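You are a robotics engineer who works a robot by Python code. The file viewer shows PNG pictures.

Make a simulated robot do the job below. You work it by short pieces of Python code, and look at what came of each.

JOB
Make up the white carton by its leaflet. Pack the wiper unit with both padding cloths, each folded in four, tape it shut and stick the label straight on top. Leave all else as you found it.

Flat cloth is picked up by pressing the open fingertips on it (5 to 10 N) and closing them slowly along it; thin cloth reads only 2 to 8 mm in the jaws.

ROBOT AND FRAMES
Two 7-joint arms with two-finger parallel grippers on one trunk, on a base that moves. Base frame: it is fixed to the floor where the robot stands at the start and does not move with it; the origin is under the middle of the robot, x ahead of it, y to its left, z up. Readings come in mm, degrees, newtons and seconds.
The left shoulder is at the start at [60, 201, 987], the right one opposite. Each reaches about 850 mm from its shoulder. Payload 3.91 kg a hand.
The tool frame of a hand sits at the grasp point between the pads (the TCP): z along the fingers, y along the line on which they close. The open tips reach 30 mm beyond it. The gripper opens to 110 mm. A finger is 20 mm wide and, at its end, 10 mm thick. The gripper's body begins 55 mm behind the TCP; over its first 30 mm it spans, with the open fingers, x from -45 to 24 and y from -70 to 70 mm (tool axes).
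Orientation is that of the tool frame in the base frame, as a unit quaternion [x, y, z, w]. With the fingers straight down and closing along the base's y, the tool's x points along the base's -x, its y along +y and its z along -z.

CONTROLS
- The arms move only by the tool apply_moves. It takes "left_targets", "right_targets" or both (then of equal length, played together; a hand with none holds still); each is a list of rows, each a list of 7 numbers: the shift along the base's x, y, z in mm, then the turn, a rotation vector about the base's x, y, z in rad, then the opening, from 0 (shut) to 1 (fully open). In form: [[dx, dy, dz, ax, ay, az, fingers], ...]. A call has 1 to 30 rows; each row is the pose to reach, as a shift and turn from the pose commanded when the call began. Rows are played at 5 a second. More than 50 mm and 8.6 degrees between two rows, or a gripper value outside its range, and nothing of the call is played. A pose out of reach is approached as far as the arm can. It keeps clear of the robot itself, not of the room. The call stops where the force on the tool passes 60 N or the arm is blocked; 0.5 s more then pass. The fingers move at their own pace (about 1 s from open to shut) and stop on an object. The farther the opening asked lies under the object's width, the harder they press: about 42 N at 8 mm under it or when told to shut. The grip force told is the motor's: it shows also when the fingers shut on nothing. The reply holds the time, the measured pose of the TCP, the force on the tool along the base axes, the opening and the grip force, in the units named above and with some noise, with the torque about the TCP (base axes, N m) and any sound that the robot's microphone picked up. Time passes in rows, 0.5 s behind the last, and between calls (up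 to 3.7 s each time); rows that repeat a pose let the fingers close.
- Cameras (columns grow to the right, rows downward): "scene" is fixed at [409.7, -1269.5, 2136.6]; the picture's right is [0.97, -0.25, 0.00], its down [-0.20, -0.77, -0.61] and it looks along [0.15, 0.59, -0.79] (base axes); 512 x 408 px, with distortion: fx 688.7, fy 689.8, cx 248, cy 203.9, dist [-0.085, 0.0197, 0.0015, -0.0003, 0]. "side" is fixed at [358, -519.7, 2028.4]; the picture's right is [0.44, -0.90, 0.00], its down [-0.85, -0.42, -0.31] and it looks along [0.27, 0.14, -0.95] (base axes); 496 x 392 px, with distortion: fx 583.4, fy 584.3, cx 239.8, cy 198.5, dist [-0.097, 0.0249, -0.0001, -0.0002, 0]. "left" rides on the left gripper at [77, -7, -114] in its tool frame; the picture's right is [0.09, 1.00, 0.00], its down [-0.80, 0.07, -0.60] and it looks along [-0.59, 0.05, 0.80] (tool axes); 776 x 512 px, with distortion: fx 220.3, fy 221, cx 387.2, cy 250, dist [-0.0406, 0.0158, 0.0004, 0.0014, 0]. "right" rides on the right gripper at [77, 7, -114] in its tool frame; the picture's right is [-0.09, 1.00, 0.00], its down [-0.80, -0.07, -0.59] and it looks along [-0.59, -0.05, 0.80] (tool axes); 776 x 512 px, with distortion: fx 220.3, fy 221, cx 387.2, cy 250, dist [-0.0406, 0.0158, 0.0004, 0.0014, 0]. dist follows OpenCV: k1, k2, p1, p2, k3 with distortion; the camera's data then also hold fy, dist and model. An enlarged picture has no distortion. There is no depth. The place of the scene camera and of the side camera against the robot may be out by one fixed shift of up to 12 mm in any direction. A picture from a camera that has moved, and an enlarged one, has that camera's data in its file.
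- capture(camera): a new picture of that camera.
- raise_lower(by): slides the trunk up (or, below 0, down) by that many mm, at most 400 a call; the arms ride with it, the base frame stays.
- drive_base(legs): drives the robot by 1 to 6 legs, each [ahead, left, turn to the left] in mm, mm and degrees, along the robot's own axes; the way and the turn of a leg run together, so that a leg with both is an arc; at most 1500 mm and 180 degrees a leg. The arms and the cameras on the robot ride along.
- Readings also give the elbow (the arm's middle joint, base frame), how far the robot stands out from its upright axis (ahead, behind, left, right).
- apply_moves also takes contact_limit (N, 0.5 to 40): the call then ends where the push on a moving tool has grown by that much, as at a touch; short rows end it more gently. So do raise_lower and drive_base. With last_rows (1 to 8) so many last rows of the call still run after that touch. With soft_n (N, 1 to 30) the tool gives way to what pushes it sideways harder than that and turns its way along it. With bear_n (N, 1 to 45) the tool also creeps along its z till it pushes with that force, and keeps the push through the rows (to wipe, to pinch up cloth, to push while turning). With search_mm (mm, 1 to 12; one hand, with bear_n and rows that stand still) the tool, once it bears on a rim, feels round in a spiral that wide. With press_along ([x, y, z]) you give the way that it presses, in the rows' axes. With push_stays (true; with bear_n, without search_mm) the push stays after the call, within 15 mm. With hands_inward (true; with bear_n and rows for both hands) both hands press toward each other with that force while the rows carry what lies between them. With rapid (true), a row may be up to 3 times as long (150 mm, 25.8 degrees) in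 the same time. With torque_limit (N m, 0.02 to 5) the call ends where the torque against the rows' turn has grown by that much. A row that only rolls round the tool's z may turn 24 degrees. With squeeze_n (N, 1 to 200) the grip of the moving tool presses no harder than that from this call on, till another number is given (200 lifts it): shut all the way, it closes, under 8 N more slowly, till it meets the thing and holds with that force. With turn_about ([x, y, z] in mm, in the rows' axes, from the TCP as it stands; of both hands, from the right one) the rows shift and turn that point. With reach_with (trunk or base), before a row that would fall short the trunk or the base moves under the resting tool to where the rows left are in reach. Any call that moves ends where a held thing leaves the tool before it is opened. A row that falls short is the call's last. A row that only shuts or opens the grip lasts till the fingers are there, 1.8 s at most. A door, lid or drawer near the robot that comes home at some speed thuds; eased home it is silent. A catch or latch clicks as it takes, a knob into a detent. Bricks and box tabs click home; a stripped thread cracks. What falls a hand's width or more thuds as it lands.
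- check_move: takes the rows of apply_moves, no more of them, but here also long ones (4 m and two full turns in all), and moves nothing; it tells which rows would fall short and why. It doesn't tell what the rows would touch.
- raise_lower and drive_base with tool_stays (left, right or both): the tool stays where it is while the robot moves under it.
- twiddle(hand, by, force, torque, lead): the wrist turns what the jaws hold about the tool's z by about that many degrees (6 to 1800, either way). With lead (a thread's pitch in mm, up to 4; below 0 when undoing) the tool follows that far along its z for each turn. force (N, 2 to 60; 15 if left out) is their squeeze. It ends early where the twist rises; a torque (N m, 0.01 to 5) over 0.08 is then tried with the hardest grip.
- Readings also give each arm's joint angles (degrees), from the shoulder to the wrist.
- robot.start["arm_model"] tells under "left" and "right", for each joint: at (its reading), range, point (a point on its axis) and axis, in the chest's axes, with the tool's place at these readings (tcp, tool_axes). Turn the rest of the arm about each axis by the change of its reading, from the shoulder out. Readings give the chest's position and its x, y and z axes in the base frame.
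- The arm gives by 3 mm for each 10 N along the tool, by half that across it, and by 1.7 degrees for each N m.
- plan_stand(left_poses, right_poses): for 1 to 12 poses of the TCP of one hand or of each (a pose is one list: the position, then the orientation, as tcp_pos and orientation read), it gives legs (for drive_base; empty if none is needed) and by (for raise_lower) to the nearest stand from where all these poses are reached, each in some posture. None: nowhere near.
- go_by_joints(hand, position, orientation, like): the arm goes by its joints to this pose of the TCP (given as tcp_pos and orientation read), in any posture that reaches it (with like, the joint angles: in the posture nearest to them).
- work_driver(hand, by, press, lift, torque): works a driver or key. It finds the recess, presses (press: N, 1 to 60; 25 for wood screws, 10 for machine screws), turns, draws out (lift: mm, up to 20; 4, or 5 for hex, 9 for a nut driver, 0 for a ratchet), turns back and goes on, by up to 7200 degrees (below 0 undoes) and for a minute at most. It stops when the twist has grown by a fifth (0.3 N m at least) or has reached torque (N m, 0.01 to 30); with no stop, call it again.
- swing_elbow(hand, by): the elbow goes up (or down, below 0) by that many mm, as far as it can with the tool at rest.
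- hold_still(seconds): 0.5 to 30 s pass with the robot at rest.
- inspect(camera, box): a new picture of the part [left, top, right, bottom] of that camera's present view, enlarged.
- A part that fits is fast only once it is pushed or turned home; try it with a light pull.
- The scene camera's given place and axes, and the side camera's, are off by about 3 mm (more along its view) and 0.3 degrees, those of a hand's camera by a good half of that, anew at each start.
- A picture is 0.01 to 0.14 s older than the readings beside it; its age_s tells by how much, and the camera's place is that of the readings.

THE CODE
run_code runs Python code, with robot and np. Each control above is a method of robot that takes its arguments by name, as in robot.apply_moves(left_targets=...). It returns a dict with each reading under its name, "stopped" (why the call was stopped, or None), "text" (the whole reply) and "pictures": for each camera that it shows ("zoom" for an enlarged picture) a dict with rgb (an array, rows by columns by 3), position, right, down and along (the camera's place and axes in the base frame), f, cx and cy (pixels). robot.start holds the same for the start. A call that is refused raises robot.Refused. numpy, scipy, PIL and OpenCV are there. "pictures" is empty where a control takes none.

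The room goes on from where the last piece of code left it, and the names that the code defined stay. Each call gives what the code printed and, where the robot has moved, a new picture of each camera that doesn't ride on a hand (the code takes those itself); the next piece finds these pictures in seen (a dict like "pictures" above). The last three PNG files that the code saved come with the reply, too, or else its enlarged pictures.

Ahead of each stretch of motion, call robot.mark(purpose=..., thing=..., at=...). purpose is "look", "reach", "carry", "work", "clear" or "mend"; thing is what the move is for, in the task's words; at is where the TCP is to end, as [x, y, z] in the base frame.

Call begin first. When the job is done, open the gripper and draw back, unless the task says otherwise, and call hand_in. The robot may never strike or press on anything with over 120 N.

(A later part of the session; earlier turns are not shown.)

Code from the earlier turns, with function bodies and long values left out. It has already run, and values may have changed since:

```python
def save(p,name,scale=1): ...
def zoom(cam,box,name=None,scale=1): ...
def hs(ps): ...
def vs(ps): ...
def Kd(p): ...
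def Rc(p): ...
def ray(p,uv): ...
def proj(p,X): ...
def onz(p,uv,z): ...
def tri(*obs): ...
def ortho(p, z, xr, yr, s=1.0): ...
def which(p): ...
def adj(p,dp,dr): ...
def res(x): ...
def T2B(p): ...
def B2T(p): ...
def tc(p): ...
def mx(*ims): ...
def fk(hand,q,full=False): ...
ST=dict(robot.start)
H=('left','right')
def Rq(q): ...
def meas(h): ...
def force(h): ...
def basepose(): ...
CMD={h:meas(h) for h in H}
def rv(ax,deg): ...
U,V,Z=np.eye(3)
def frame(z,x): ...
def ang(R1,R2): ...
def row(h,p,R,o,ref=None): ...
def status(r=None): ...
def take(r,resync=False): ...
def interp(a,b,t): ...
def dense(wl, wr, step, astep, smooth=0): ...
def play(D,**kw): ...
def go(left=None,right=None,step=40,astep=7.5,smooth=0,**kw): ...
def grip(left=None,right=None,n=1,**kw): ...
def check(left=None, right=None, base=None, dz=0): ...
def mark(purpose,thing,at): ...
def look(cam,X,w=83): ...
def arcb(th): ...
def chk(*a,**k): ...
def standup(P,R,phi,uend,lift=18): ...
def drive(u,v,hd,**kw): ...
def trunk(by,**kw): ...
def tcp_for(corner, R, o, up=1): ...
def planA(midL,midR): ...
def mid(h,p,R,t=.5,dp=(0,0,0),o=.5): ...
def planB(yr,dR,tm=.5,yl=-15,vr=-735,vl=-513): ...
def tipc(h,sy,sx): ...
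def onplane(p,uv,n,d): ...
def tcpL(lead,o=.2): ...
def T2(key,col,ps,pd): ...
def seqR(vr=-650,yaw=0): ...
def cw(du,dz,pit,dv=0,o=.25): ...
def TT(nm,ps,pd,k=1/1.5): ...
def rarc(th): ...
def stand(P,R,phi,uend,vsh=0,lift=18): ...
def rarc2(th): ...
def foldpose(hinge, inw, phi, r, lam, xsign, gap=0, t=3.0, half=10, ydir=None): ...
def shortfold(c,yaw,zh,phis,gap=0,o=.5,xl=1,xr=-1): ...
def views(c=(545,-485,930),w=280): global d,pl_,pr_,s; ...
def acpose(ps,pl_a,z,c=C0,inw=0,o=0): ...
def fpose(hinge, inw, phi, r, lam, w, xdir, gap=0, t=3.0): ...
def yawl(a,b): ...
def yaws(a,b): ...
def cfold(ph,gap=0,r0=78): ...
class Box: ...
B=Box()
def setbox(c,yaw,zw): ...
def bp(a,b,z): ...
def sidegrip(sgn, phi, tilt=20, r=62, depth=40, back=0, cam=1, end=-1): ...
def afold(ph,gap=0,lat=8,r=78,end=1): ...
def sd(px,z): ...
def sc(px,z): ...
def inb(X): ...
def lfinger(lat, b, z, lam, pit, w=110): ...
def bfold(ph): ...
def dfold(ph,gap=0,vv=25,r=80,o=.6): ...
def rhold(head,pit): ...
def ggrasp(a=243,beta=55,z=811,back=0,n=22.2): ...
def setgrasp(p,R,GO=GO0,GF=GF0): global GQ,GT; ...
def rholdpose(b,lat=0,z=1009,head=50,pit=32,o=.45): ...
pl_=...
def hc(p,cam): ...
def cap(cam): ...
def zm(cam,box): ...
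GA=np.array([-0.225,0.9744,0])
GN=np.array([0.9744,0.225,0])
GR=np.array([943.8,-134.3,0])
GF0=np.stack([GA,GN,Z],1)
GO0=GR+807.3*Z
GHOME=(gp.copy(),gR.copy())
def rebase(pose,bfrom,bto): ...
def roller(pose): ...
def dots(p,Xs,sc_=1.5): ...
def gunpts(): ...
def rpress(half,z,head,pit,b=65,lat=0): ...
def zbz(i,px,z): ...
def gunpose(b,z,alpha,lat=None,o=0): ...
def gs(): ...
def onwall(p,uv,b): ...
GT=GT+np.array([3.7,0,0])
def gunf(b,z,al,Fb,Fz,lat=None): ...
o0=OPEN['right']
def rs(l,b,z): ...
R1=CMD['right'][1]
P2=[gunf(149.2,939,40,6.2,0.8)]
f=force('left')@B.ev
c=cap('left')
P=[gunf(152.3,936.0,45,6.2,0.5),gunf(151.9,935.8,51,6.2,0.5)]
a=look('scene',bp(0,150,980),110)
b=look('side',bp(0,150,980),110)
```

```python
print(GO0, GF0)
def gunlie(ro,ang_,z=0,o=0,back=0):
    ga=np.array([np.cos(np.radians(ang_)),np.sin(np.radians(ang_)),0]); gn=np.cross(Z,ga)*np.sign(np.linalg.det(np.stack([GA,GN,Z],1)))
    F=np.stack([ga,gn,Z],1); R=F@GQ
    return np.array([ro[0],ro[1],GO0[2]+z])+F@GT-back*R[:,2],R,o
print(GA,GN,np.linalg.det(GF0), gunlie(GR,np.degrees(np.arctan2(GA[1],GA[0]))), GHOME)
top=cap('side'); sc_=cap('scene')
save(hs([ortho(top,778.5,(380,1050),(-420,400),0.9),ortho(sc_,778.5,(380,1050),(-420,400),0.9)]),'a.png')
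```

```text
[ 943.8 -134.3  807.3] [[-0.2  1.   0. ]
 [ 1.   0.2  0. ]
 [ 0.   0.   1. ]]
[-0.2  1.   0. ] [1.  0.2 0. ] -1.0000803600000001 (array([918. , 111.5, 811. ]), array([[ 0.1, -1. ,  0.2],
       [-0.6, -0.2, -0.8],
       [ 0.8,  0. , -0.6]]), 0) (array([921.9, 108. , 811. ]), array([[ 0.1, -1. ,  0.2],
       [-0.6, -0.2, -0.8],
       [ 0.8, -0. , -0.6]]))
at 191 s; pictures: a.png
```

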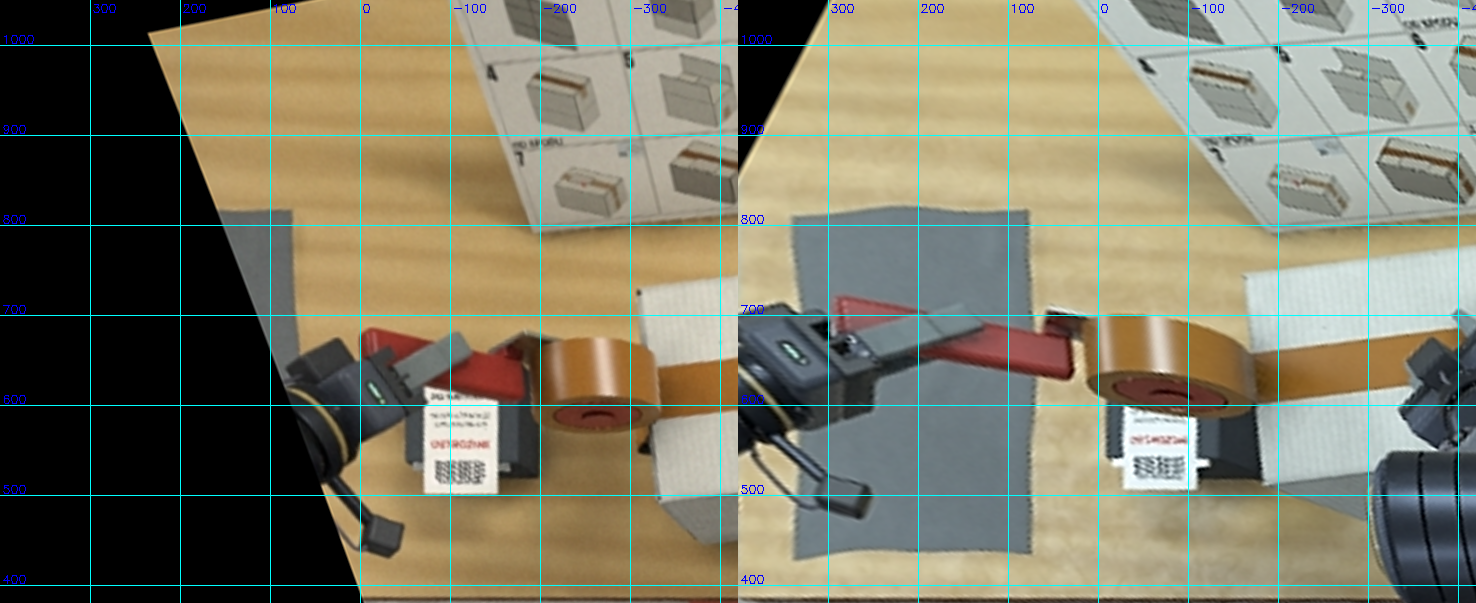

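```python
s=look('scene',(555,-140,830),80); d=look('side',(555,-140,830),100); save(hs([s,d]),'a.png',1.5)
cl=cap('left'); zl=zm('left',[510,30,776,230]); save(zl,'b.png',1.5); print(zl['rgb'].shape)
```

```text
(513, 776, 3)
at 191 s; pictures: a.png, b.png
```

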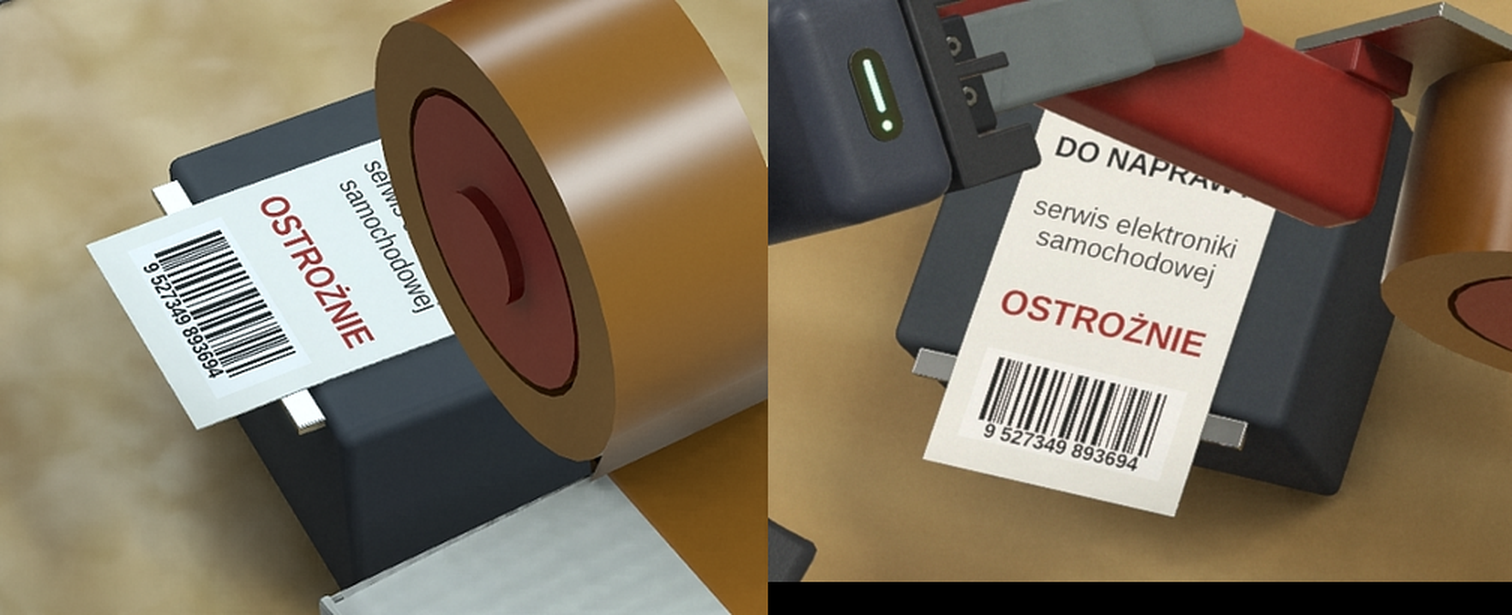

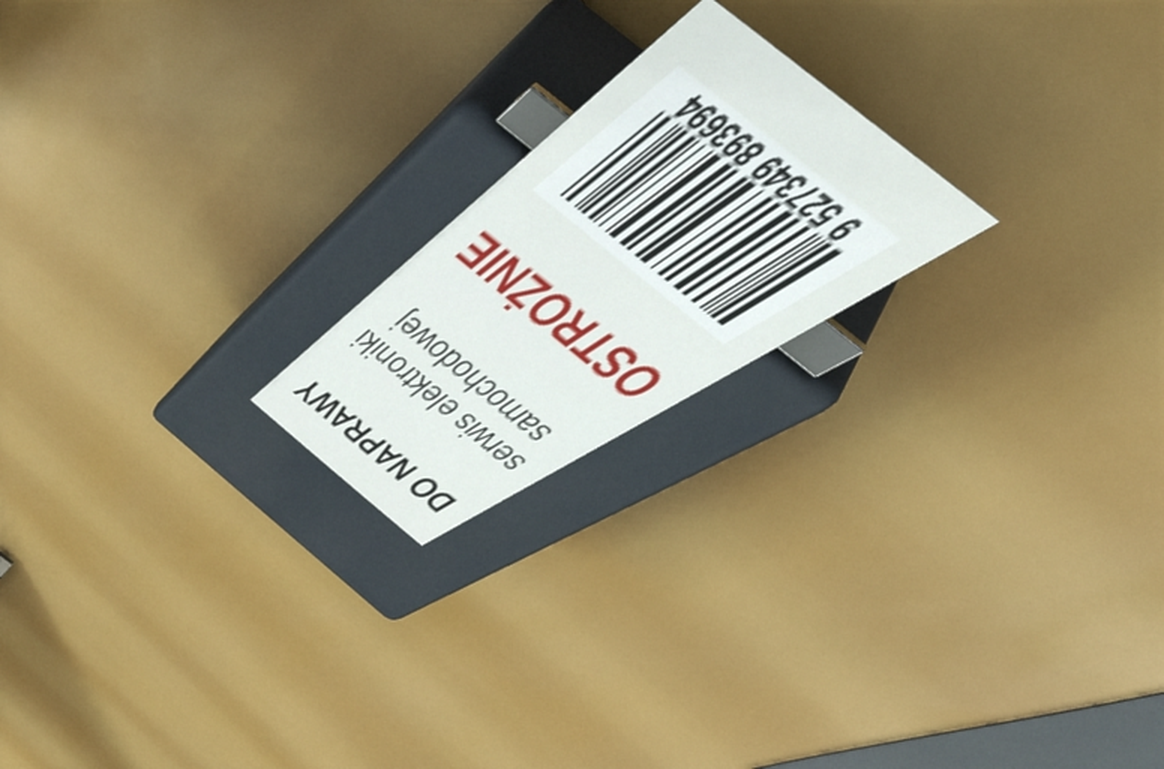

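```python
L1=TT('label near-left',(86,244),(923,459)); L2=TT('label near-right',(196,430),(1174,517))
TT('bar left',(152,187),(912,374)); TT('bar right',(301,434),(1244,449)); TT('top near-left',(172,163),(898,338)); TT('top near right',(345,445),(1296,424))
print('base near right',sd((1338,493),778.5))
k=1/1.5
print(tri((s,(86*k,244*k)),(d,(923*k-512,459*k)),(zl,(999*k,222*k))))
for nm,px in dict(nl=(999,222),fl=(422,545),fr=(250,400),dfl=(394,620),dfr=(153,413),dnl=(836,405)).items(): print(nm,onz(zl,(px[0]*k,px[1]*k),L1[2]),onz(zl,(px[0]*k,px[1]*k),L1[2]-5))
```

```text
label near-left [ 484.8 -104.5  856.4] [0.3, 0.3]
label near-right [ 484.3 -179.9  855.2] [0.0, 0.0]
bar left [508.8 -93.1 856.7] [0.5, 0.5]
bar right [ 508.7 -192.9  853.9] [0.0, 0.0]
top near-left [518.6 -84.3 853.7] [0.1, 0.1]
top near right [ 516.7 -207.3  860. ] [1.1, 1.1]
base near right [ 519.4 -200.1  778.5]
(array([ 486.1, -100.6,  851.9]), [0.4, 1.9, 1.6])
nl [ 485.2 -100.3  856.4] [486.6 -98.7 851.4]
fl [ 599.5 -100.6  856.4] [602.6 -99.  851.4]
fr [ 599.4 -176.7  856.4] [ 602.5 -176.3  851.4]
dfl [624.  -80.8 856.4] [627.5 -78.9 851.4]
dfr [ 623.5 -197.4  856.4] [ 627.  -197.3  851.4]
dnl [518.3 -79.9 856.4] [520.2 -78.  851.4]
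at 191 s; pictures: none, as the robot has not moved
```

```python
from scipy.spatial.transform import Rotation as Rot, Slerp
GTMP=(785,-92); GANG=162
def gunmix(ro,t,al=48):
    Ra=gunpose(0,0,al)[1]; Rb=gunlie(GTMP,GANG)[1]
    R=Slerp([0,1],Rot.from_matrix([Ra,Rb]))(t).as_matrix()
    return np.array(ro,float)+R@GQ.T@GT,R,0
print(ang(gunpose(0,0,48)[1],gunlie(GTMP,GANG)[1]))
GL1=[gunpose(175,942,49),gunmix((600,-280,985),0.2),gunmix((720,-150,950),0.75),gunmix((780,-98,870),1.0),gunlie(GTMP,GANG,10)]
print([np.round(x[0]) for x in GL1])
FY=5.2; fu=rv(Z,FY)@U; fv=rv(Z,FY)@V; FC=bp(0,0,902)
def flip(h,th,pit,lift=0,out=0,cam=1,shift=(0,0,0),o=1.0):
    # cam=+1: camera up at the start; th: turn of the carton about fv; pit: wrist raised
    sg=1 if h=='left' else -1; zi=-sg*fv
    R=rv(fv,th)@frame(zi,cam*Z)
    tip=FC+lift*Z+np.array(shift,float)+sg*fv*(137.2+out)
    Q=rv(np.cross(Z,zi),pit); R=Q@R
    tip=tip+10*Z-Q@(10*Z)
    return tip-30*R[:,2],R,o
print(flip('left',0,30)[1][:,2],flip('right',0,30)[1][:,2])
def flipseq(h,sgn,cam,p0=30,p1=33):
    return [flip(h,0,p0,10,40,cam),flip(h,0,p0,0,-4,cam),flip(h,0,0,85,-4,cam)]+[flip(h,sgn*t,0,85,-4,cam) for t in (30,60,90,120,150,180)]+[flip(h,sgn*180,p1,-17,-4,cam),flip(h,sgn*180,p1,10,40,cam)]
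print(chk(GL1+[gunlie(GTMP,GANG,0)],None)[:300])
up=gunlie(GTMP,GANG,70,0.55,50)
for cam in (1,-1):
  for sgn in (1,-1):
    print('L',cam,sgn,chk(GL1+[up]+flipseq('left',sgn,cam),None)[:260])
    print('R',cam,sgn,chk(None,[rs(0,-110,30),rs(0,-230,20)]+flipseq('right',sgn,cam))[:260])
```

```text
134.97890092860754
[array([ 522., -193., 1147.]), array([ 561.,  -90., 1138.]), array([549.,  27., 970.]), array([556.,   6., 874.]), array([561.,  12., 821.])]
[ 0.1 -0.9 -0.5] [-0.1  0.9 -0.5]
every row is in reach
L 1 1 every row is in reach
R 1 1 right hand would fall short: row 3, 4, 5, 6 (row 3: joint 6, 7 at its end (1 is at the shoulder); short by 25.0 mm and 32.0 degrees; another posture of the arm reaches the last pose; with reach_with the robot looks for a place from which the rows are in reach)
L 1 -1 every row is in reach
R 1 -1 right hand would fall short: row 3, 4, 5, 6 (row 3: joint 6, 7 at its end (1 is at the shoulder); short by 25.0 mm and 32.0 degrees; another posture of the arm reaches the last pose; with reach_with the robot looks for a place from which the rows are in reach)
L -1 1 every row is in reach
R -1 1 right hand would fall short: row 10, 11, 12, 13 (row 10: joint 6, 7 at its end (1 is at the shoulder); short by 1.0 mm and 3.0 degrees; another posture of the arm reaches the last pose; with reach_with the robot looks for a place from which the rows are in rea
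L -1 -1 every row is in reach
R -1 -1 right hand would fall short: row 11, 12, 13 (row 11: joint 6, 7 at its end (1 is at the shoulder); short by 2.0 mm and 36.0 degrees; another posture of the arm reaches the last pose; with reach_with the robot looks for a place from which the rows are in reach)
at 191 s; pictures: scene, side
```

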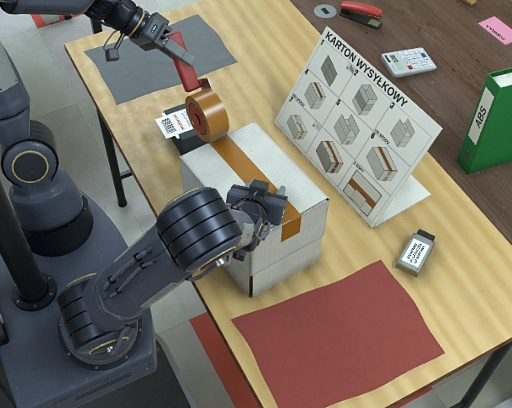

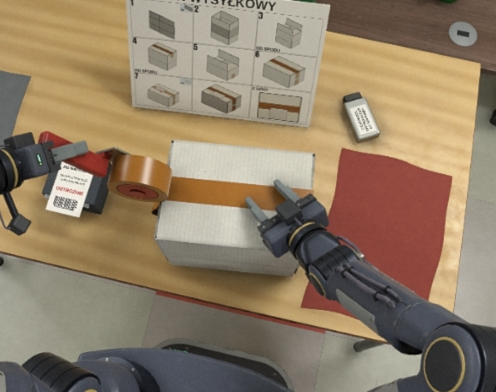

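```python
am=robot.start['arm_model']
for h in H: print(h,[ (j['range'],np.round(j['axis'],2).tolist()) for j in am[h]['joints']] if 'joints' in am[h] else am[h].keys())
status()
import re
def short(t): 
    return 'OK' if t.startswith('every') else re.sub(r'; another.*|; no clear.*','',t.replace(' hand would fall short','').replace(' (1 is at the shoulder)',''))[:110]
bq=basepose()
for du,dv,dz in [(0,0,0),(0,0,-100),(0,0,-200),(-100,0,0),(-100,0,-150),(60,0,0),(60,0,-120),(0,-80,0),(0,-80,-120),(0,80,0),(0,80,-120)]:
    print(du,dv,dz,[short(chk(None,[rs(0,-110,30),rs(0,-230,20)]+flipseq('right',sgn,-1),base=(bq[0]+du,bq[1]+dv,bq[2]),dz=dz)) for sgn in (1,-1)])
```

```text
left dict_keys(['at', 'range', 'point', 'axis', 'slides', 'tcp', 'tool_axes'])
right dict_keys(['at', 'range', 'point', 'axis', 'slides', 'tcp', 'tool_axes'])
left: p[ 524.6 -221.  1143.6] z[0.62, -0.46, -0.63] x[-0.78, -0.45, -0.44] w 21.9 g 41.9 F[-0.8  6.1 -3.1] M[1.3, 0.37, -0.11] q[-8, -4, -32, 115, 39, 43, -36] err [-1.9  5.4 -1.3] 2.5
right: p[ 553.6 -565.  1032.2] z[0.6, 0.62, -0.51] x[-0.35, -0.37, -0.86] w 51.3 g 0.0 F[ 1.4  0.1 21.6] M[0.41, -0.17, 0.13] q[3, 27, 11, 129, -43, -23, -2] err [-0.   1.2  0.1] 0.2
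base [  89.2 -517.5   -0.2] chest z 1106.6 t 190.9
0 0 0 ['right: row 10, 11, 12, 13 (row 10: joint 6, 7 at its end; short by 1.0 mm and 3.0 degrees', 'right: row 11, 12, 13 (row 11: joint 6, 7 at its end; short by 2.0 mm and 36.0 degrees']
0 0 -100 ['right: row 10, 11, 12, 13 (row 10: joint 6, 7 at its end; short by 1.0 mm and 13.0 degrees', 'right: row 11, 12, 13 (row 11: joint 6, 7 at its end; short by 1.0 mm and 48.0 degrees']
0 0 -200 ['right: row 10, 11, 12, 13 (row 10: joint 6, 7 at its end; short by 0.0 mm and 29.0 degrees', 'right: row 11, 12, 13 (row 11: joint 6, 7 at its end; short by 1.0 mm and 64.0 degrees']
-100 0 0 ['OK', 'right: row 9, 10, 11 (row 9: joint 2, 7 at its end; short by 1.0 mm and 22.0 degrees']
-100 0 -150 ['OK', 'right: row 9, 10, 11 (row 9: joint 3, 7 at its end; short by 0.0 mm and 3.0 degrees']
60 0 0 ['right: row 11, 12, 13 (row 11: joint 6, 7 at its end; short by 1.0 mm and 22.0 degrees', 'right: row 11, 12, 13 (row 11: joint 6, 7 at its end; short by 1.0 mm and 24.0 degrees']
60 0 -120 ['right: row 10, 11, 12, 13 (row 10: joint 6, 7 at its end; short by 1.0 mm and 6.0 degrees', 'right: row 11, 12, 13 (row 11: joint 6, 7 at its end; short by 1.0 mm and 41.0 degrees']
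0 -80 0 ['OK', 'OK']
0 -80 -120 ['OK', 'right: row 10, 11 (row 10: joint 2, 7 at its end; short by 1.0 mm and 25.0 degrees']
0 80 0 ['right: row 10, 11, 12, 13 (row 10: joint 6, 7 at its end; short by 1.0 mm and 7.0 degrees', 'right: row 11, 12, 13 (row 11: joint 6, 7 at its end; short by 2.0 mm and 37.0 degrees']
0 80 -120 ['right: row 10, 11, 12, 13 (row 10: joint 6, 7 at its end; short by 1.0 mm and 21.0 degrees', 'right: row 11, 12, 13 (row 11: joint 6, 7 at its end; short by 1.0 mm and 52.0 degrees']
at 191 s; pictures: scene, side
```

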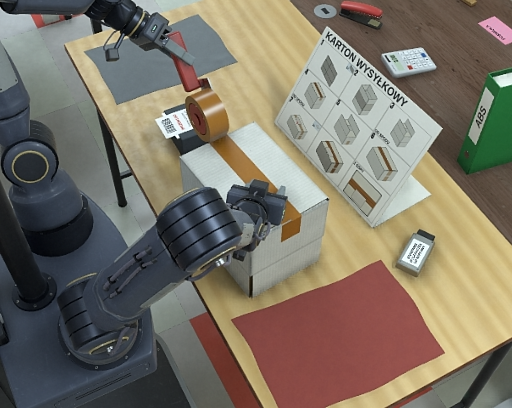

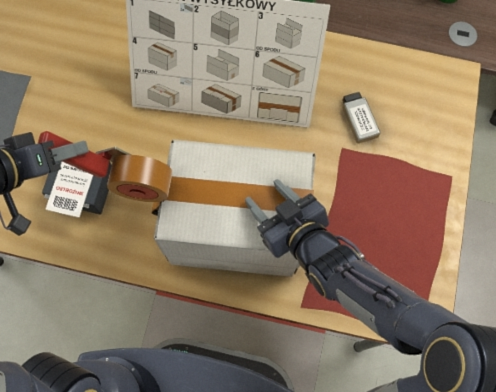

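```python
for h in H:
    print(h); 
    for k in ('at','range','point','axis','tcp','tool_axes'): print(' ',k,np.round(np.array(am[h][k]),2).tolist())
print([k for k in ST.keys()])
```

```text
left
  at [-37.64, 41.35, -2.56, 69.12, -14.68, 81.75, 39.21]
  range [[-129.0, 129.0], [-84.0, 118.0], [-147.0, 147.0], [2.0, 152.0], [-164.0, 164.0], [-115.0, 115.0], [-172.0, 172.0]]
  point [[58.9, 147.0, -151.0], [58.7, 202.3, 0.1], [111.6, 190.1, 85.7], [235.2, 161.5, 285.5], [311.7, 99.0, 271.3], [474.5, -33.8, 241.3], [474.6, -33.8, 171.3]]
  axis [[-0.0, 0.34, 0.94], [0.61, 0.74, -0.27], [-0.52, 0.12, -0.84], [0.58, 0.77, -0.25], [-0.77, 0.63, 0.14], [0.63, 0.77, 0.0], [-0.0, 0.0, 1.0]]
  tcp [474.8, -33.9, 36.3]
  tool_axes [[-1.0, 0.0, -0.0], [0.0, 1.0, -0.0], [0.0, -0.0, -1.0]]
right
  at [16.68, -11.02, -6.69, 114.98, -21.11, 69.0, -17.01]
  range [[-129.0, 129.0], [-84.0, 118.0], [-147.0, 147.0], [2.0, 152.0], [-164.0, 164.0], [-115.0, 115.0], [-172.0, 172.0]]
  point [[58.9, -145.4, -150.7], [58.7, -200.5, 0.5], [40.0, -229.3, 95.9], [-3.6, -296.5, 318.5], [85.6, -323.7, 283.0], [275.3, -381.5, 207.5], [275.5, -381.6, 137.5]]
  axis [[0.0, 0.34, -0.94], [0.29, 0.9, 0.33], [-0.18, -0.28, 0.94], [0.39, 0.86, 0.34], [0.89, -0.27, -0.36], [0.29, 0.96, -0.0], [0.0, -0.0, -1.0]]
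  tcp [275.7, -381.8, 2.5]
  tool_axes [[-1.0, -0.0, -0.0], [-0.0, 1.0, -0.0], [0.0, -0.0, -1.0]]
['stopped', 'text', 't', 'left_tcp_pos', 'left_orientation', 'left_ft_force', 'left_wrist_torque', 'left_width', 'left_grip_force', 'left_joint angles', 'left_elbow', 'right_tcp_pos', 'right_orientation', 'right_ft_force', 'right_wrist_torque', 'right_width', 'right_grip_force', 'right_joint angles', 'right_elbow', 'trunk travel left (down, up)', 'robot x, y, heading', 'stands out', 'chest position', 'chest axes', 'pictures', 'arm_model', "left joints allow a turn about the tool's z of", "right joints allow a turn about the tool's z of", 'left_mean force', 'right_mean force', 'stopped in row 2 (right hand)', 'stopped in row 9 (right hand)', 'stopped in row 14 (left hand)', 'right_still pressing with', 'heard']
at 191 s; pictures: none, as the robot has not moved
```

```python
def flip2(h,th,psi,lift=0,out=0,o=0.3,dzc=0,pit=0):
    sg=1 if h=='left' else -1; zi=-sg*fv
    R=rv(fv,th+psi)@frame(zi,Z)
    tip=FC+lift*Z+sg*fv*(137.2+out)+rv(fv,th)@(dzc*Z)
    Q=rv(np.cross(Z,zi),pit); R=Q@R
    return tip-30*R[:,2],R,o
for psi in (90,120,150,210,240,270):
    out=[]
    for sgn in (1,-1):
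        W=[rs(0,-110,30),rs(0,-230,20),flip2('right',-sgn*20,psi,10,40),flip2('right',0,psi,0,-4)]+[flip2('right',sgn*t,psi,85,-4) for t in (0,30,60,90,120,150,180,200)]+[flip2('right',sgn*180,psi,-25,-4),flip2('right',sgn*180,psi,-10,40)]
        out.append(short(chk(None,W)))
    print(psi,np.round(flip2('right',0,psi)[1][:,0],1),out)
for cam in (1,-1):
  for sgn in (1,-1):
    W=[flip('left',-sgn*20,30,10,40,cam)]+flipseq('left',sgn,cam)[:-2]+[flip('left',sgn*200,0,85,-4,cam)]+flipseq('left',sgn,cam)[-2:]
    print('L',cam,sgn,short(chk(GL1+[up]+W,None)))
```

```text
90 [1.  0.1 0. ] ['OK', 'right: row 8, 9 (row 8: joint 6, 7 at its end; short by 2.0 mm and 36.0 degrees']
120 [ 0.9  0.1 -0.5] ['OK', 'right: row 9, 10 (row 9: joint 6, 7 at its end; short by 2.0 mm and 36.0 degrees']
150 [ 0.5  0.  -0.9] ['right: row 11, 12, 13 (row 11: joint 6, 7 at its end; short by 1.0 mm and 3.0 degrees', 'right: row 10, 11 (row 10: joint 6, 7 at its end; short by 2.0 mm and 36.0 degrees']
210 [-0.5 -0.  -0.9] ['right: row 9, 10, 11 (row 9: joint 6, 7 at its end; short by 1.0 mm and 3.0 degrees', 'right: row 12, 13 (row 12: joint 6, 7 at its end; short by 1.0 mm and 48.0 degrees']
240 [-0.9 -0.1 -0.5] ['right: row 8, 9, 10 (row 8: joint 6, 7 at its end; short by 1.0 mm and 3.0 degrees', 'OK']
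270 [-1.  -0.1 -0. ] ['right: row 7, 8, 9 (row 7: joint 6, 7 at its end; short by 1.0 mm and 3.0 degrees', 'OK']
L 1 1 OK
L 1 -1 OK
L -1 1 OK
L -1 -1 OK
at 191 s; pictures: scene, side
```

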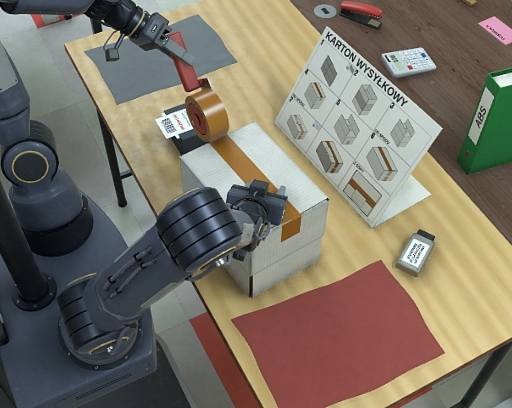

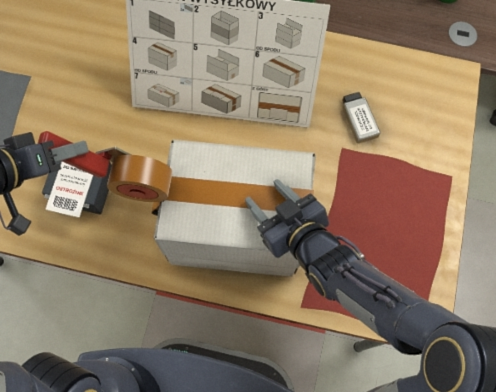

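```python
CMD['right']=(meas('right')[0]-10.8*Z,R1)
RP=[(meas('right')[0]-8*Z,R1,o0),(rs(0,-125,28)[0],R1,0.4)]
mark('carry','tape gun to rest beside the dispenser',gunlie(GTMP,GANG)[0])
go(GL1[:2],RP,step=30,astep=7,smooth=2); status()
views((560,-450,960),260)
```

```text
>> None | left joints allow a turn about the tool's z of: [140.0, -210.0] / right joints allow a turn about the tool's z of: [320.0, -200.0]
left: p[ 560.8  -91.1 1137.8] z[0.67, -0.48, -0.56] x[-0.63, -0.77, -0.11] w 21.9 g 42.1 F[ 0.3  0.1 -4.2] M[0.48, 0.24, -0.04] q[6, 15, -46, 94, 59, 68, -30] err [-0.6 -1.1 -0.3] 0.7
right: p[ 555.3 -595.8 1061.9] z[0.59, 0.6, -0.53] x[-0.37, -0.38, -0.85] w 43.2 g 0.0 F[ 1.4 -0.  -0.2] M[0.02, 0.09, 0.13] q[18, 20, 25, 127, -66, -14, 19] err [-0.6 -3.5  1.7] 0.3
base [  89.2 -517.6   -0.2] chest z 1107.2 t 193.6
at 194 s; pictures: scene, side, a.png, b.png
```

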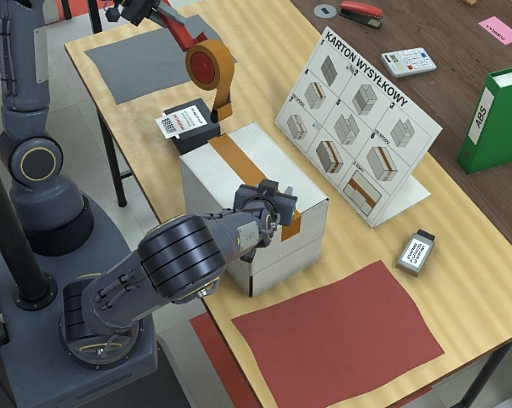

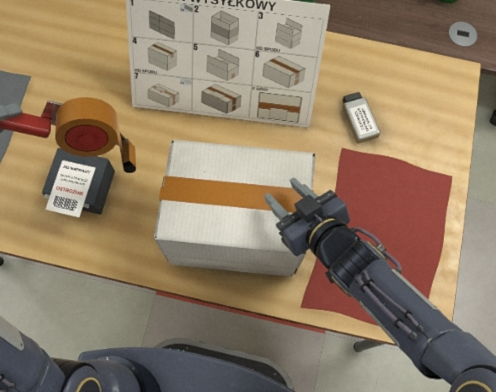

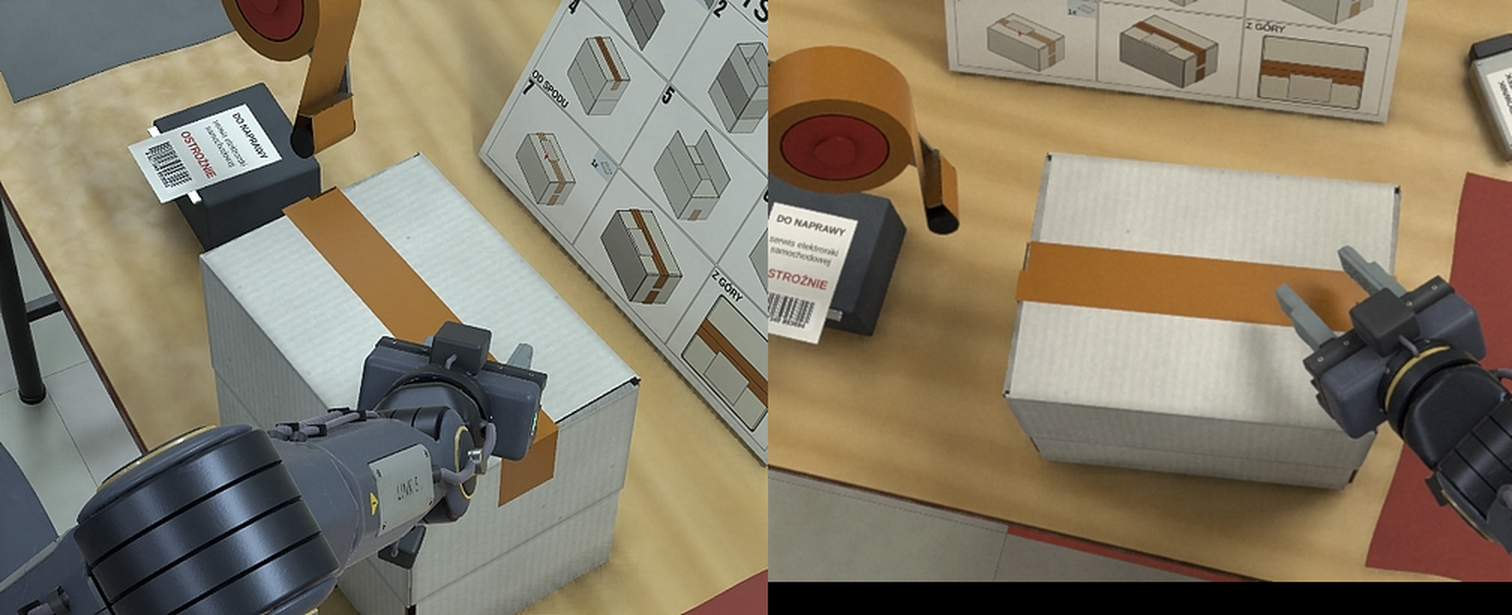

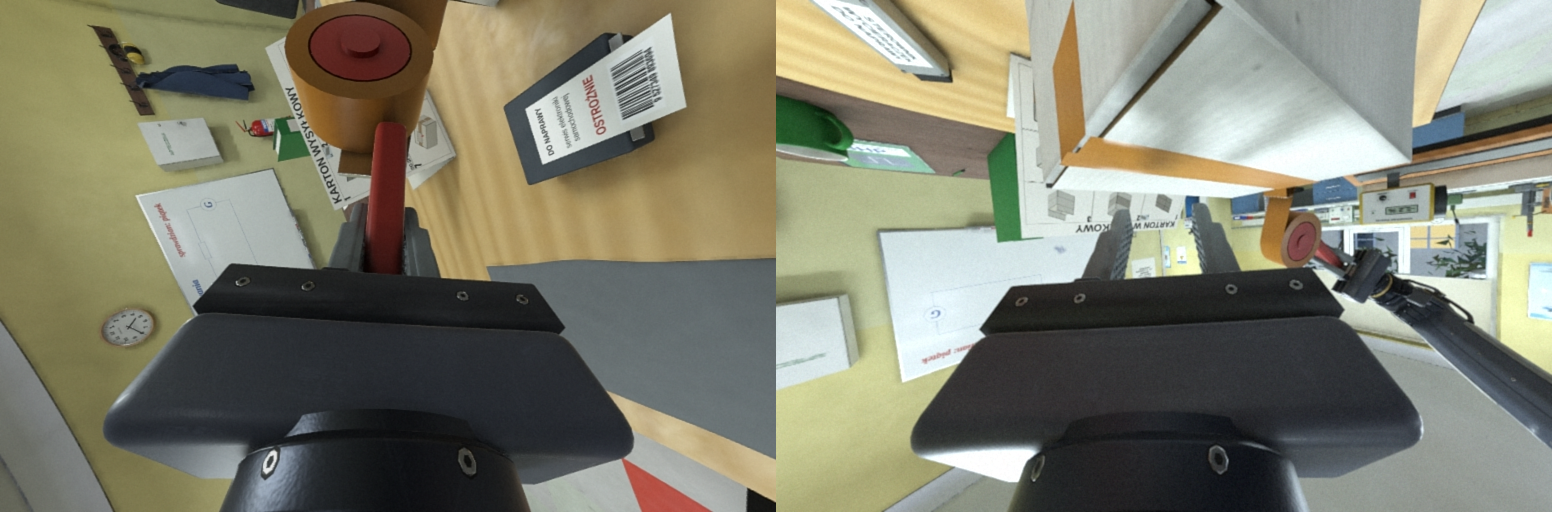

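```python
CMD['right']=meas('right')
PS=215
pre=flip2('right',0,PS,8,35,dzc=8)
Rm=Slerp([0,1],Rot.from_matrix([R1,pre[1]]))
RP=[(bp(-10,-200,1045),Rm(0.35).as_matrix(),0.3),(bp(-5,-210,965),Rm(0.8).as_matrix(),0.3),pre]
full=RP+[flip2('right',0,PS,0,-4,dzc=8)]+[flip2('right',-t,PS,85,-4,dzc=8) for t in (0,30,60,90,120,150,180)]+[flip2('right',-180,PS,-17,-4,dzc=8),flip2('right',-180,PS,-5,40,dzc=8)]
t1=chk(None,full); t2=chk(GL1[2:],RP); print(short(t1),short(t2))
if short(t1)=='OK' and short(t2)=='OK':
    go(GL1[2:],RP,step=35,astep=7,smooth=2); status(); print(B2T(ST['right_elbow']))
    a=look('scene',(680,-30,800),150); b=look('side',(680,-30,800),170); save(hs([a,b]),'a.png',1.5)
```

```text
OK OK
>> None | left joints allow a turn about the tool's z of: [210.0, -140.0] / right joints allow a turn about the tool's z of: [110.0, -260.0]
left: p[559.6  10.6 820.2] z[0.78, -0.25, -0.58] x[0.55, -0.17, 0.82] w 21.9 g 41.9 F[ 0.5  0.3 -4. ] M[0.09, 0.68, -0.04] q[36, 60, -37, 85, 101, 66, 32] err [-1.5 -1.9 -0.8] 0.2
right: p[ 576.9 -705.3  918.7] z[-0.09, 1.0, 0.0] x[-0.58, -0.05, -0.82] w 34.3 g 0.1 F[1.2 0.1 0.1] M[0.0, 0.01, 0.2] q[38, 68, 15, 74, -140, -88, 75] err [0.7 0.4 0.7] 0.4
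base [  89.2 -517.6   -0.2] chest z 1107.7 t 198.3
[ 396.4 -940.8 1160. ]
at 198 s; pictures: scene, side, a.png
```

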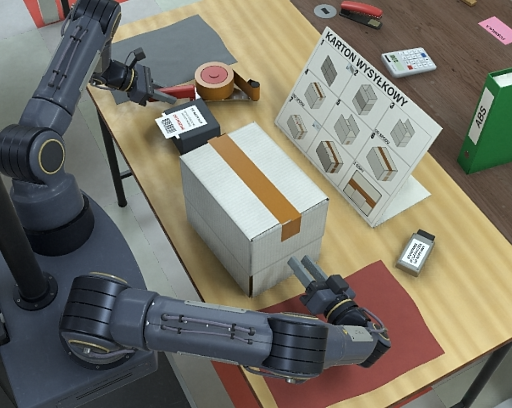

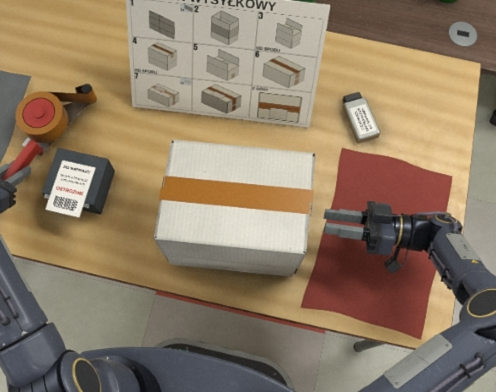

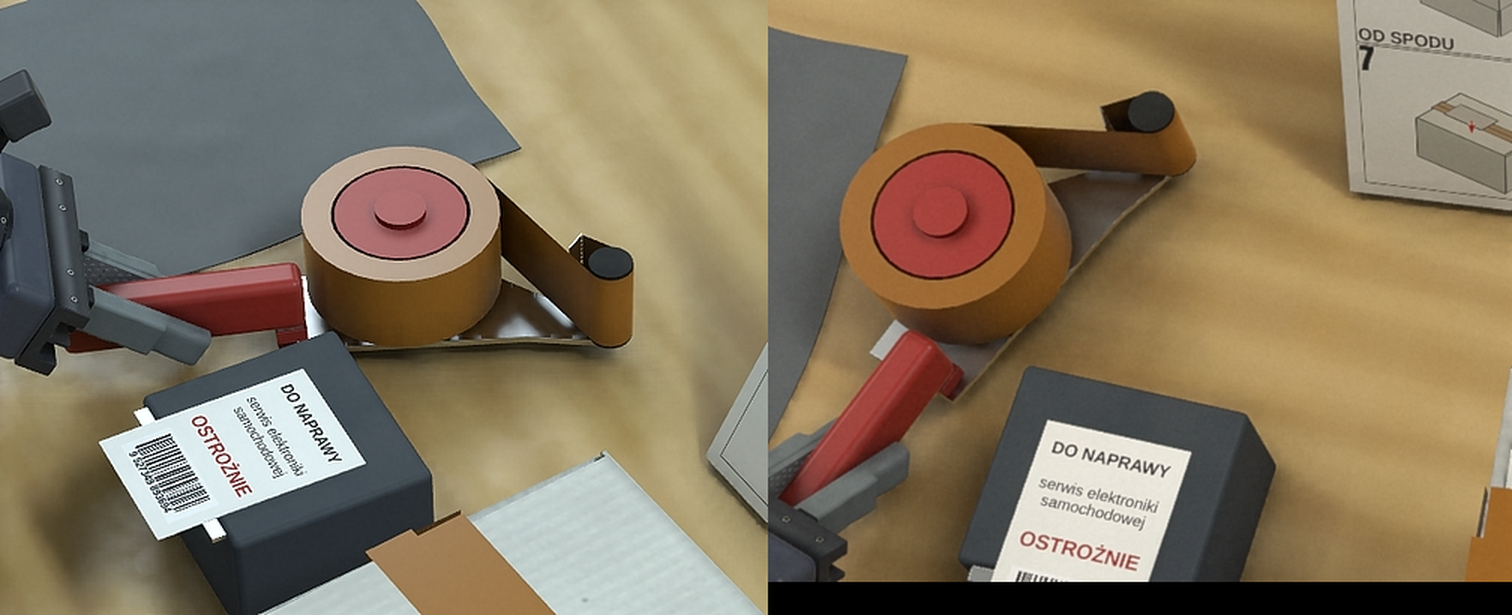

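```python
s,d=a,b
TT('roller top',(610,262),(1150,112)); TT('hub',(400,208),(940,211))
go([gunlie(GTMP,GANG,-4)],step=4,contact_limit=4.5); status()
GREST=meas('left'); CMD['left']=GREST
mark('clear','tape gun',GREST[0]+[0,0,90])
p,R=GREST
grip(left=0.55,n=2) if False else go([(p,R,0.55)]*2)
status()
preL=flip('left',0,30,8,45)
Rm=Slerp([0,1],Rot.from_matrix([R,preL[1]]))
LP=[(p-35*R[:,2]+35*Z,R,0.55),(np.array([520,-60,960.]),Rm(0.4).as_matrix(),0.8),(np.array([535,-220,975.]),Rm(0.9).as_matrix(),1.0),preL]
print(short(chk(LP+flipseq('left',-1,1,30,40)[1:],None)))
go(LP[:1],step=30)
mark('reach','carton, to turn it over',preL[0])
go(LP[1:],step=40,smooth=2); status()
views((560,-450,930),260)
```

```text
roller top [782.5 -97.6 845.3] [0.3, 0.3]
hub [701.4  -8.3 846.4] [0.0, 0.0]
>> stopped in row 4 (left hand): the force on the tool changed by as much as was asked; the commanded pose now lies on the row's line, as far along as the tool got | left joints allow a turn about the tool's z of: [210.0, -140.0] / stopped in row 4 (left hand): the force on the tool changed by as much as was asked; the commanded pose now lies on the row's line, as far along as the tool got
left: p[559.5  11.3 809.6] z[0.78, -0.25, -0.57] x[0.55, -0.17, 0.82] w 21.9 g 42.3 F[ 0.7  0.4 -1.5] M[0.13, 0.54, 0.0] q[37, 61, -36, 84, 102, 66, 31] err [0. 0. 0.] 0.0
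right: p[ 577.  -705.3  918.7] z[-0.09, 1.0, 0.0] x[-0.58, -0.05, -0.82] w 34.3 g 0.1 F[ 0.9 -0.   0.1] M[0.0, 0.01, 0.17] q[38, 68, 15, 74, -140, -88, 75] err [0.8 0.5 0.7] 0.4
base [  89.2 -517.6   -0.2] chest z 1107.7 t 199.8
>> None | left joints allow a turn about the tool's z of: [210.0, -140.0]
left: p[559.9  11.5 809.8] z[0.78, -0.25, -0.57] x[0.55, -0.17, 0.82] w 60.7 g 0.1 F[0.5 0.5 0.3] M[-0.01, 0.18, -0.07] q[37, 61, -36, 84, 102, 66, 31] err [0.4 0.2 0.2] 0.2
right: p[ 576.9 -705.5  918.8] z[-0.09, 1.0, 0.0] x[-0.58, -0.05, -0.82] w 34.3 g 0.1 F[0.8 0.  0.2] M[-0.02, 0.0, 0.15] q[38, 68, 15, 74, -140, -88, 75] err [0.7 0.3 0.8] 0.4
base [  89.2 -517.6   -0.2] chest z 1107.7 t 201.6
OK
>> None | left joints allow a turn about the tool's z of: [210.0, -130.0]
>> None | left joints allow a turn about the tool's z of: [290.0, -150.0]
left: p[ 539.3 -292.1  926. ] z[0.08, -0.86, -0.5] x[0.05, -0.5, 0.87] w 109.7 g 0.1 F[ 0.7  0.2 -0.3] M[-0.03, 0.06, -0.14] q[6, 50, -34, 98, 62, 79, 24] err [ 0.7 -0.  -0.3] 0.3
right: p[ 576.9 -706.   918.9] z[-0.09, 1.0, 0.0] x[-0.58, -0.05, -0.81] w 34.3 g 0.0 F[1.  0.4 0.1] M[0.0, 0.01, 0.18] q[38, 68, 15, 74, -140, -88, 75] err [ 0.7 -0.2  0.9] 0.4
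base [  89.2 -517.6   -0.2] chest z 1107.2 t 205.3
at 205 s; pictures: scene, side, a.png, b.png
```

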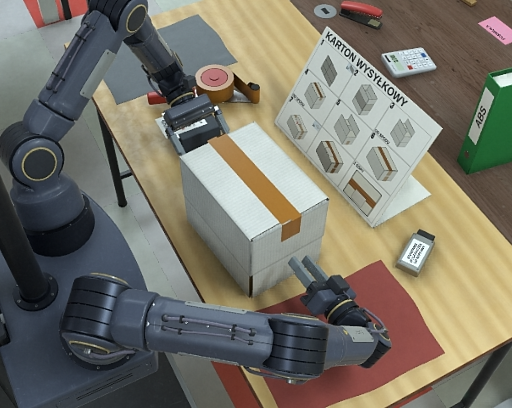

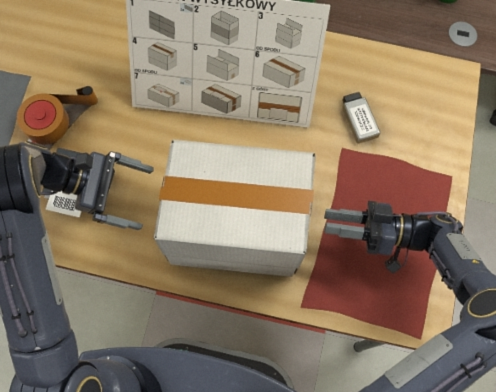

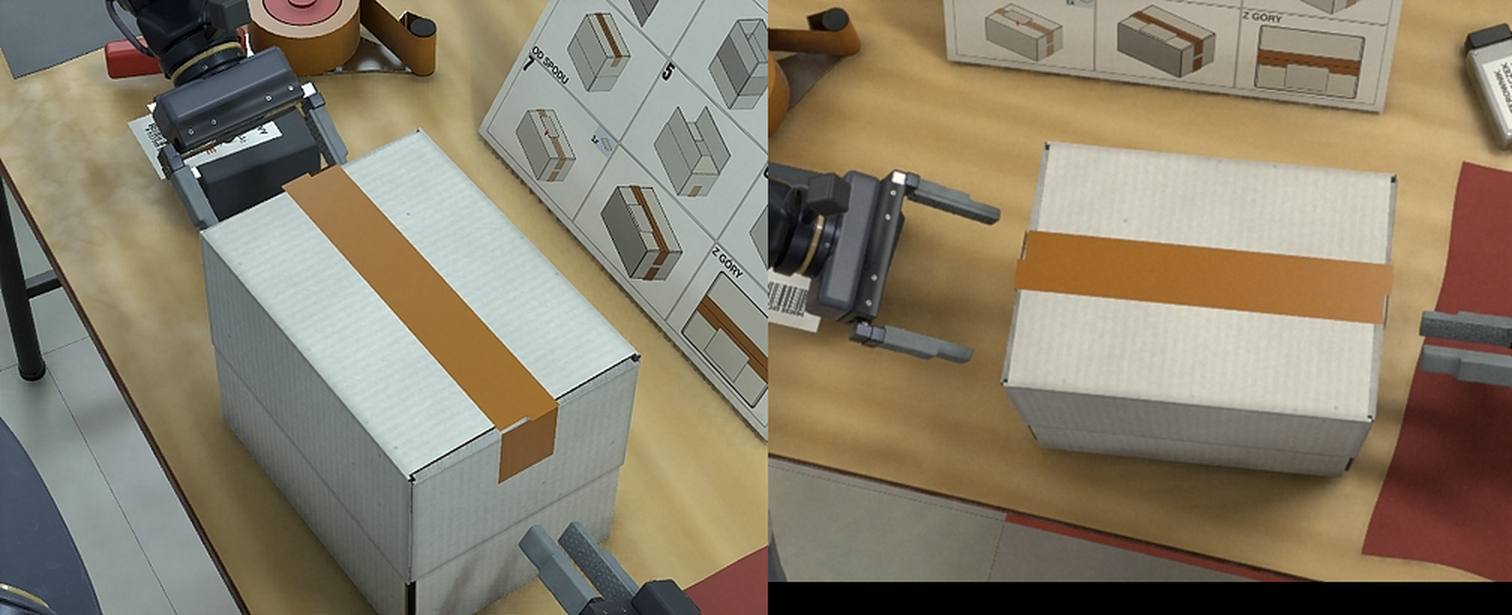

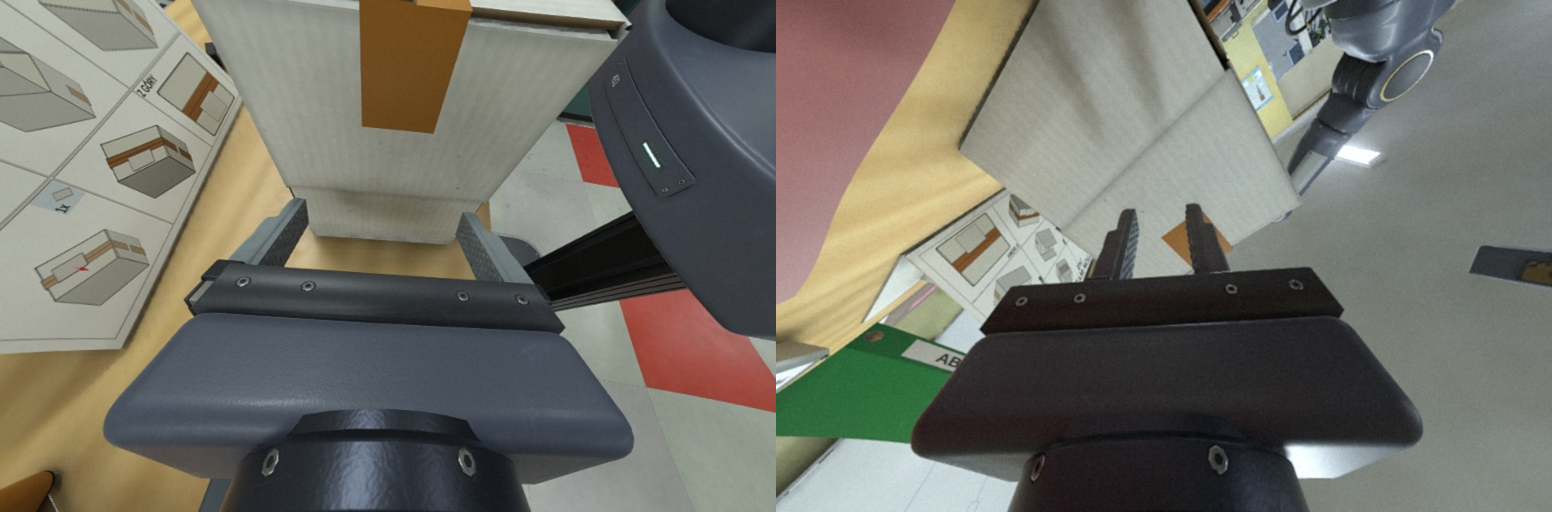

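```python
print([onwall(pl_,px,137.2) for px in ((361,126),(434,133),(361,30),(467,25))])
z1=zm('left',[310,0,520,140]); save(z1,'a.png',1.3)
z2=look('side',bp(0,140,1000),50); z3=look('scene',bp(0,140,1000),50); save(hs([z3,z2]),'b.png',1.3)
```

```text
[array([ 26. , 137.2, 946.9]), array([-24.8, 137.2, 946. ]), array([ 24.8, 137.2, 997.5]), array([ -24.4,  137.2, 1003.5])]
at 205 s; pictures: a.png, b.png
```

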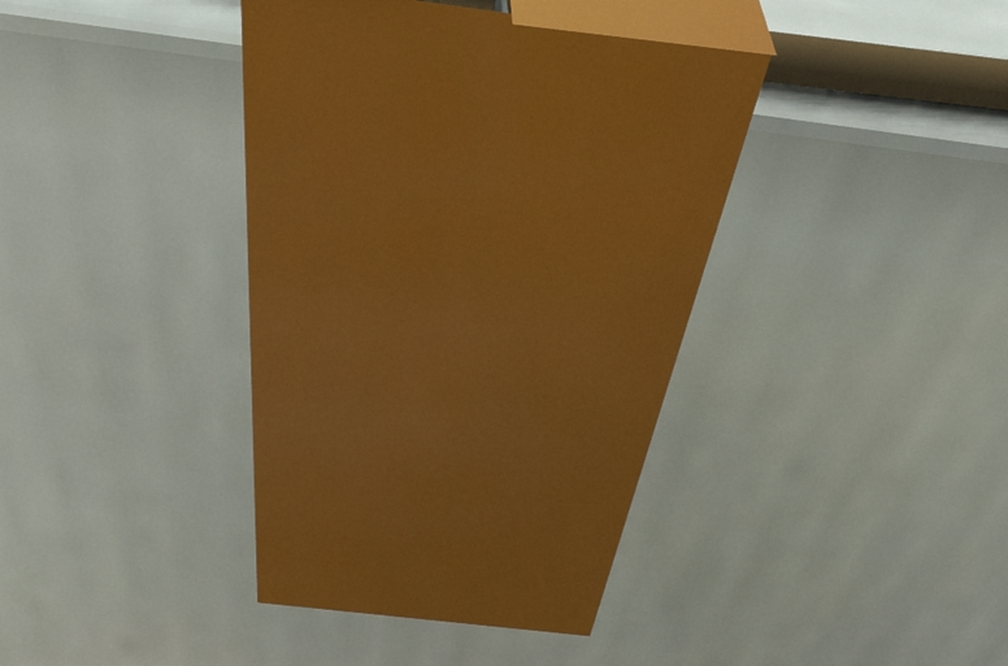

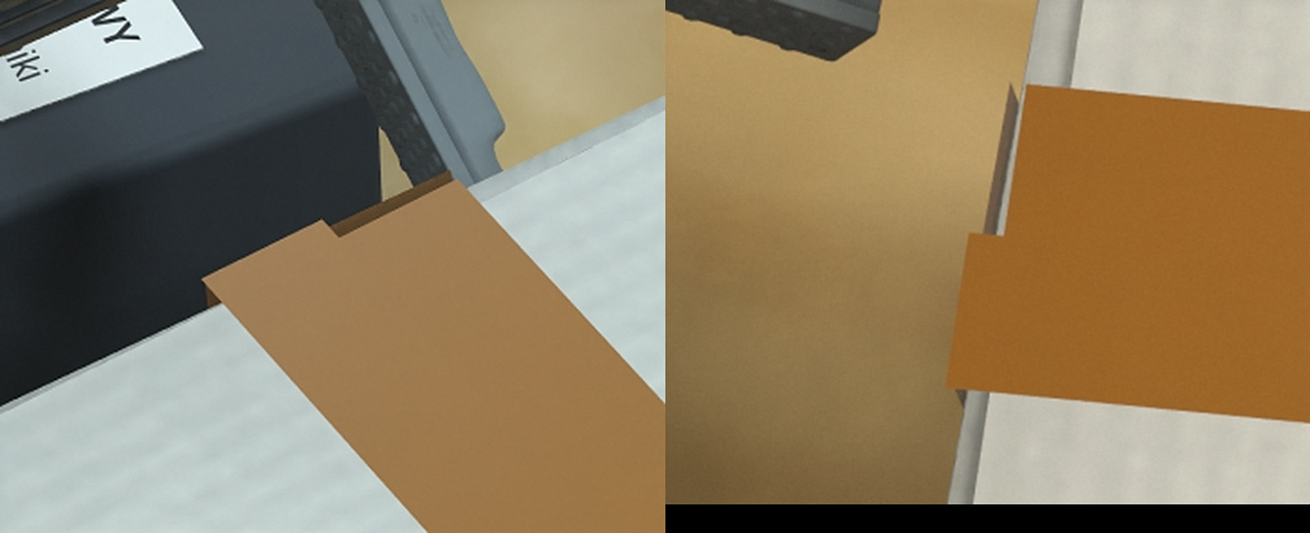

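```python
mark('reach','carton, to turn it over',flip('left',0,30,0,-4)[0])
go([flip('left',0,30,0,5),flip('left',0,30,0,-4.5),flip('left',0,30,0,-4.5)],[flip2('right',0,PS,0,5,dzc=8),flip2('right',0,PS,0,-4.5,dzc=8),flip2('right',0,PS,0,-4.5,dzc=8)],step=20)
status()
```

```text
>> None | left joints allow a turn about the tool's z of: [290.0, -150.0] / right joints allow a turn about the tool's z of: [110.0, -260.0]
left: p[ 543.5 -335.7  918.6] z[0.08, -0.86, -0.51] x[0.05, -0.5, 0.86] w 109.7 g 0.0 F[-0.8 14.2  0. ] M[0.06, 0.07, -0.19] q[3, 50, -31, 101, 65, 73, 24] err [0.4 5.7 0.3] 0.5
right: p[ 574.2 -672.4  910.7] z[-0.09, 1.0, 0.0] x[-0.57, -0.05, -0.82] w 34.3 g 0.1 F[  2.3 -13.2   1. ] M[0.02, 0.04, 0.28] q[35, 69, 15, 77, -139, -83, 73] err [ 1.6 -5.9  0.7] 0.3
base [  89.2 -517.6   -0.2] chest z 1107.2 t 206.5
at 207 s; pictures: scene, side
```

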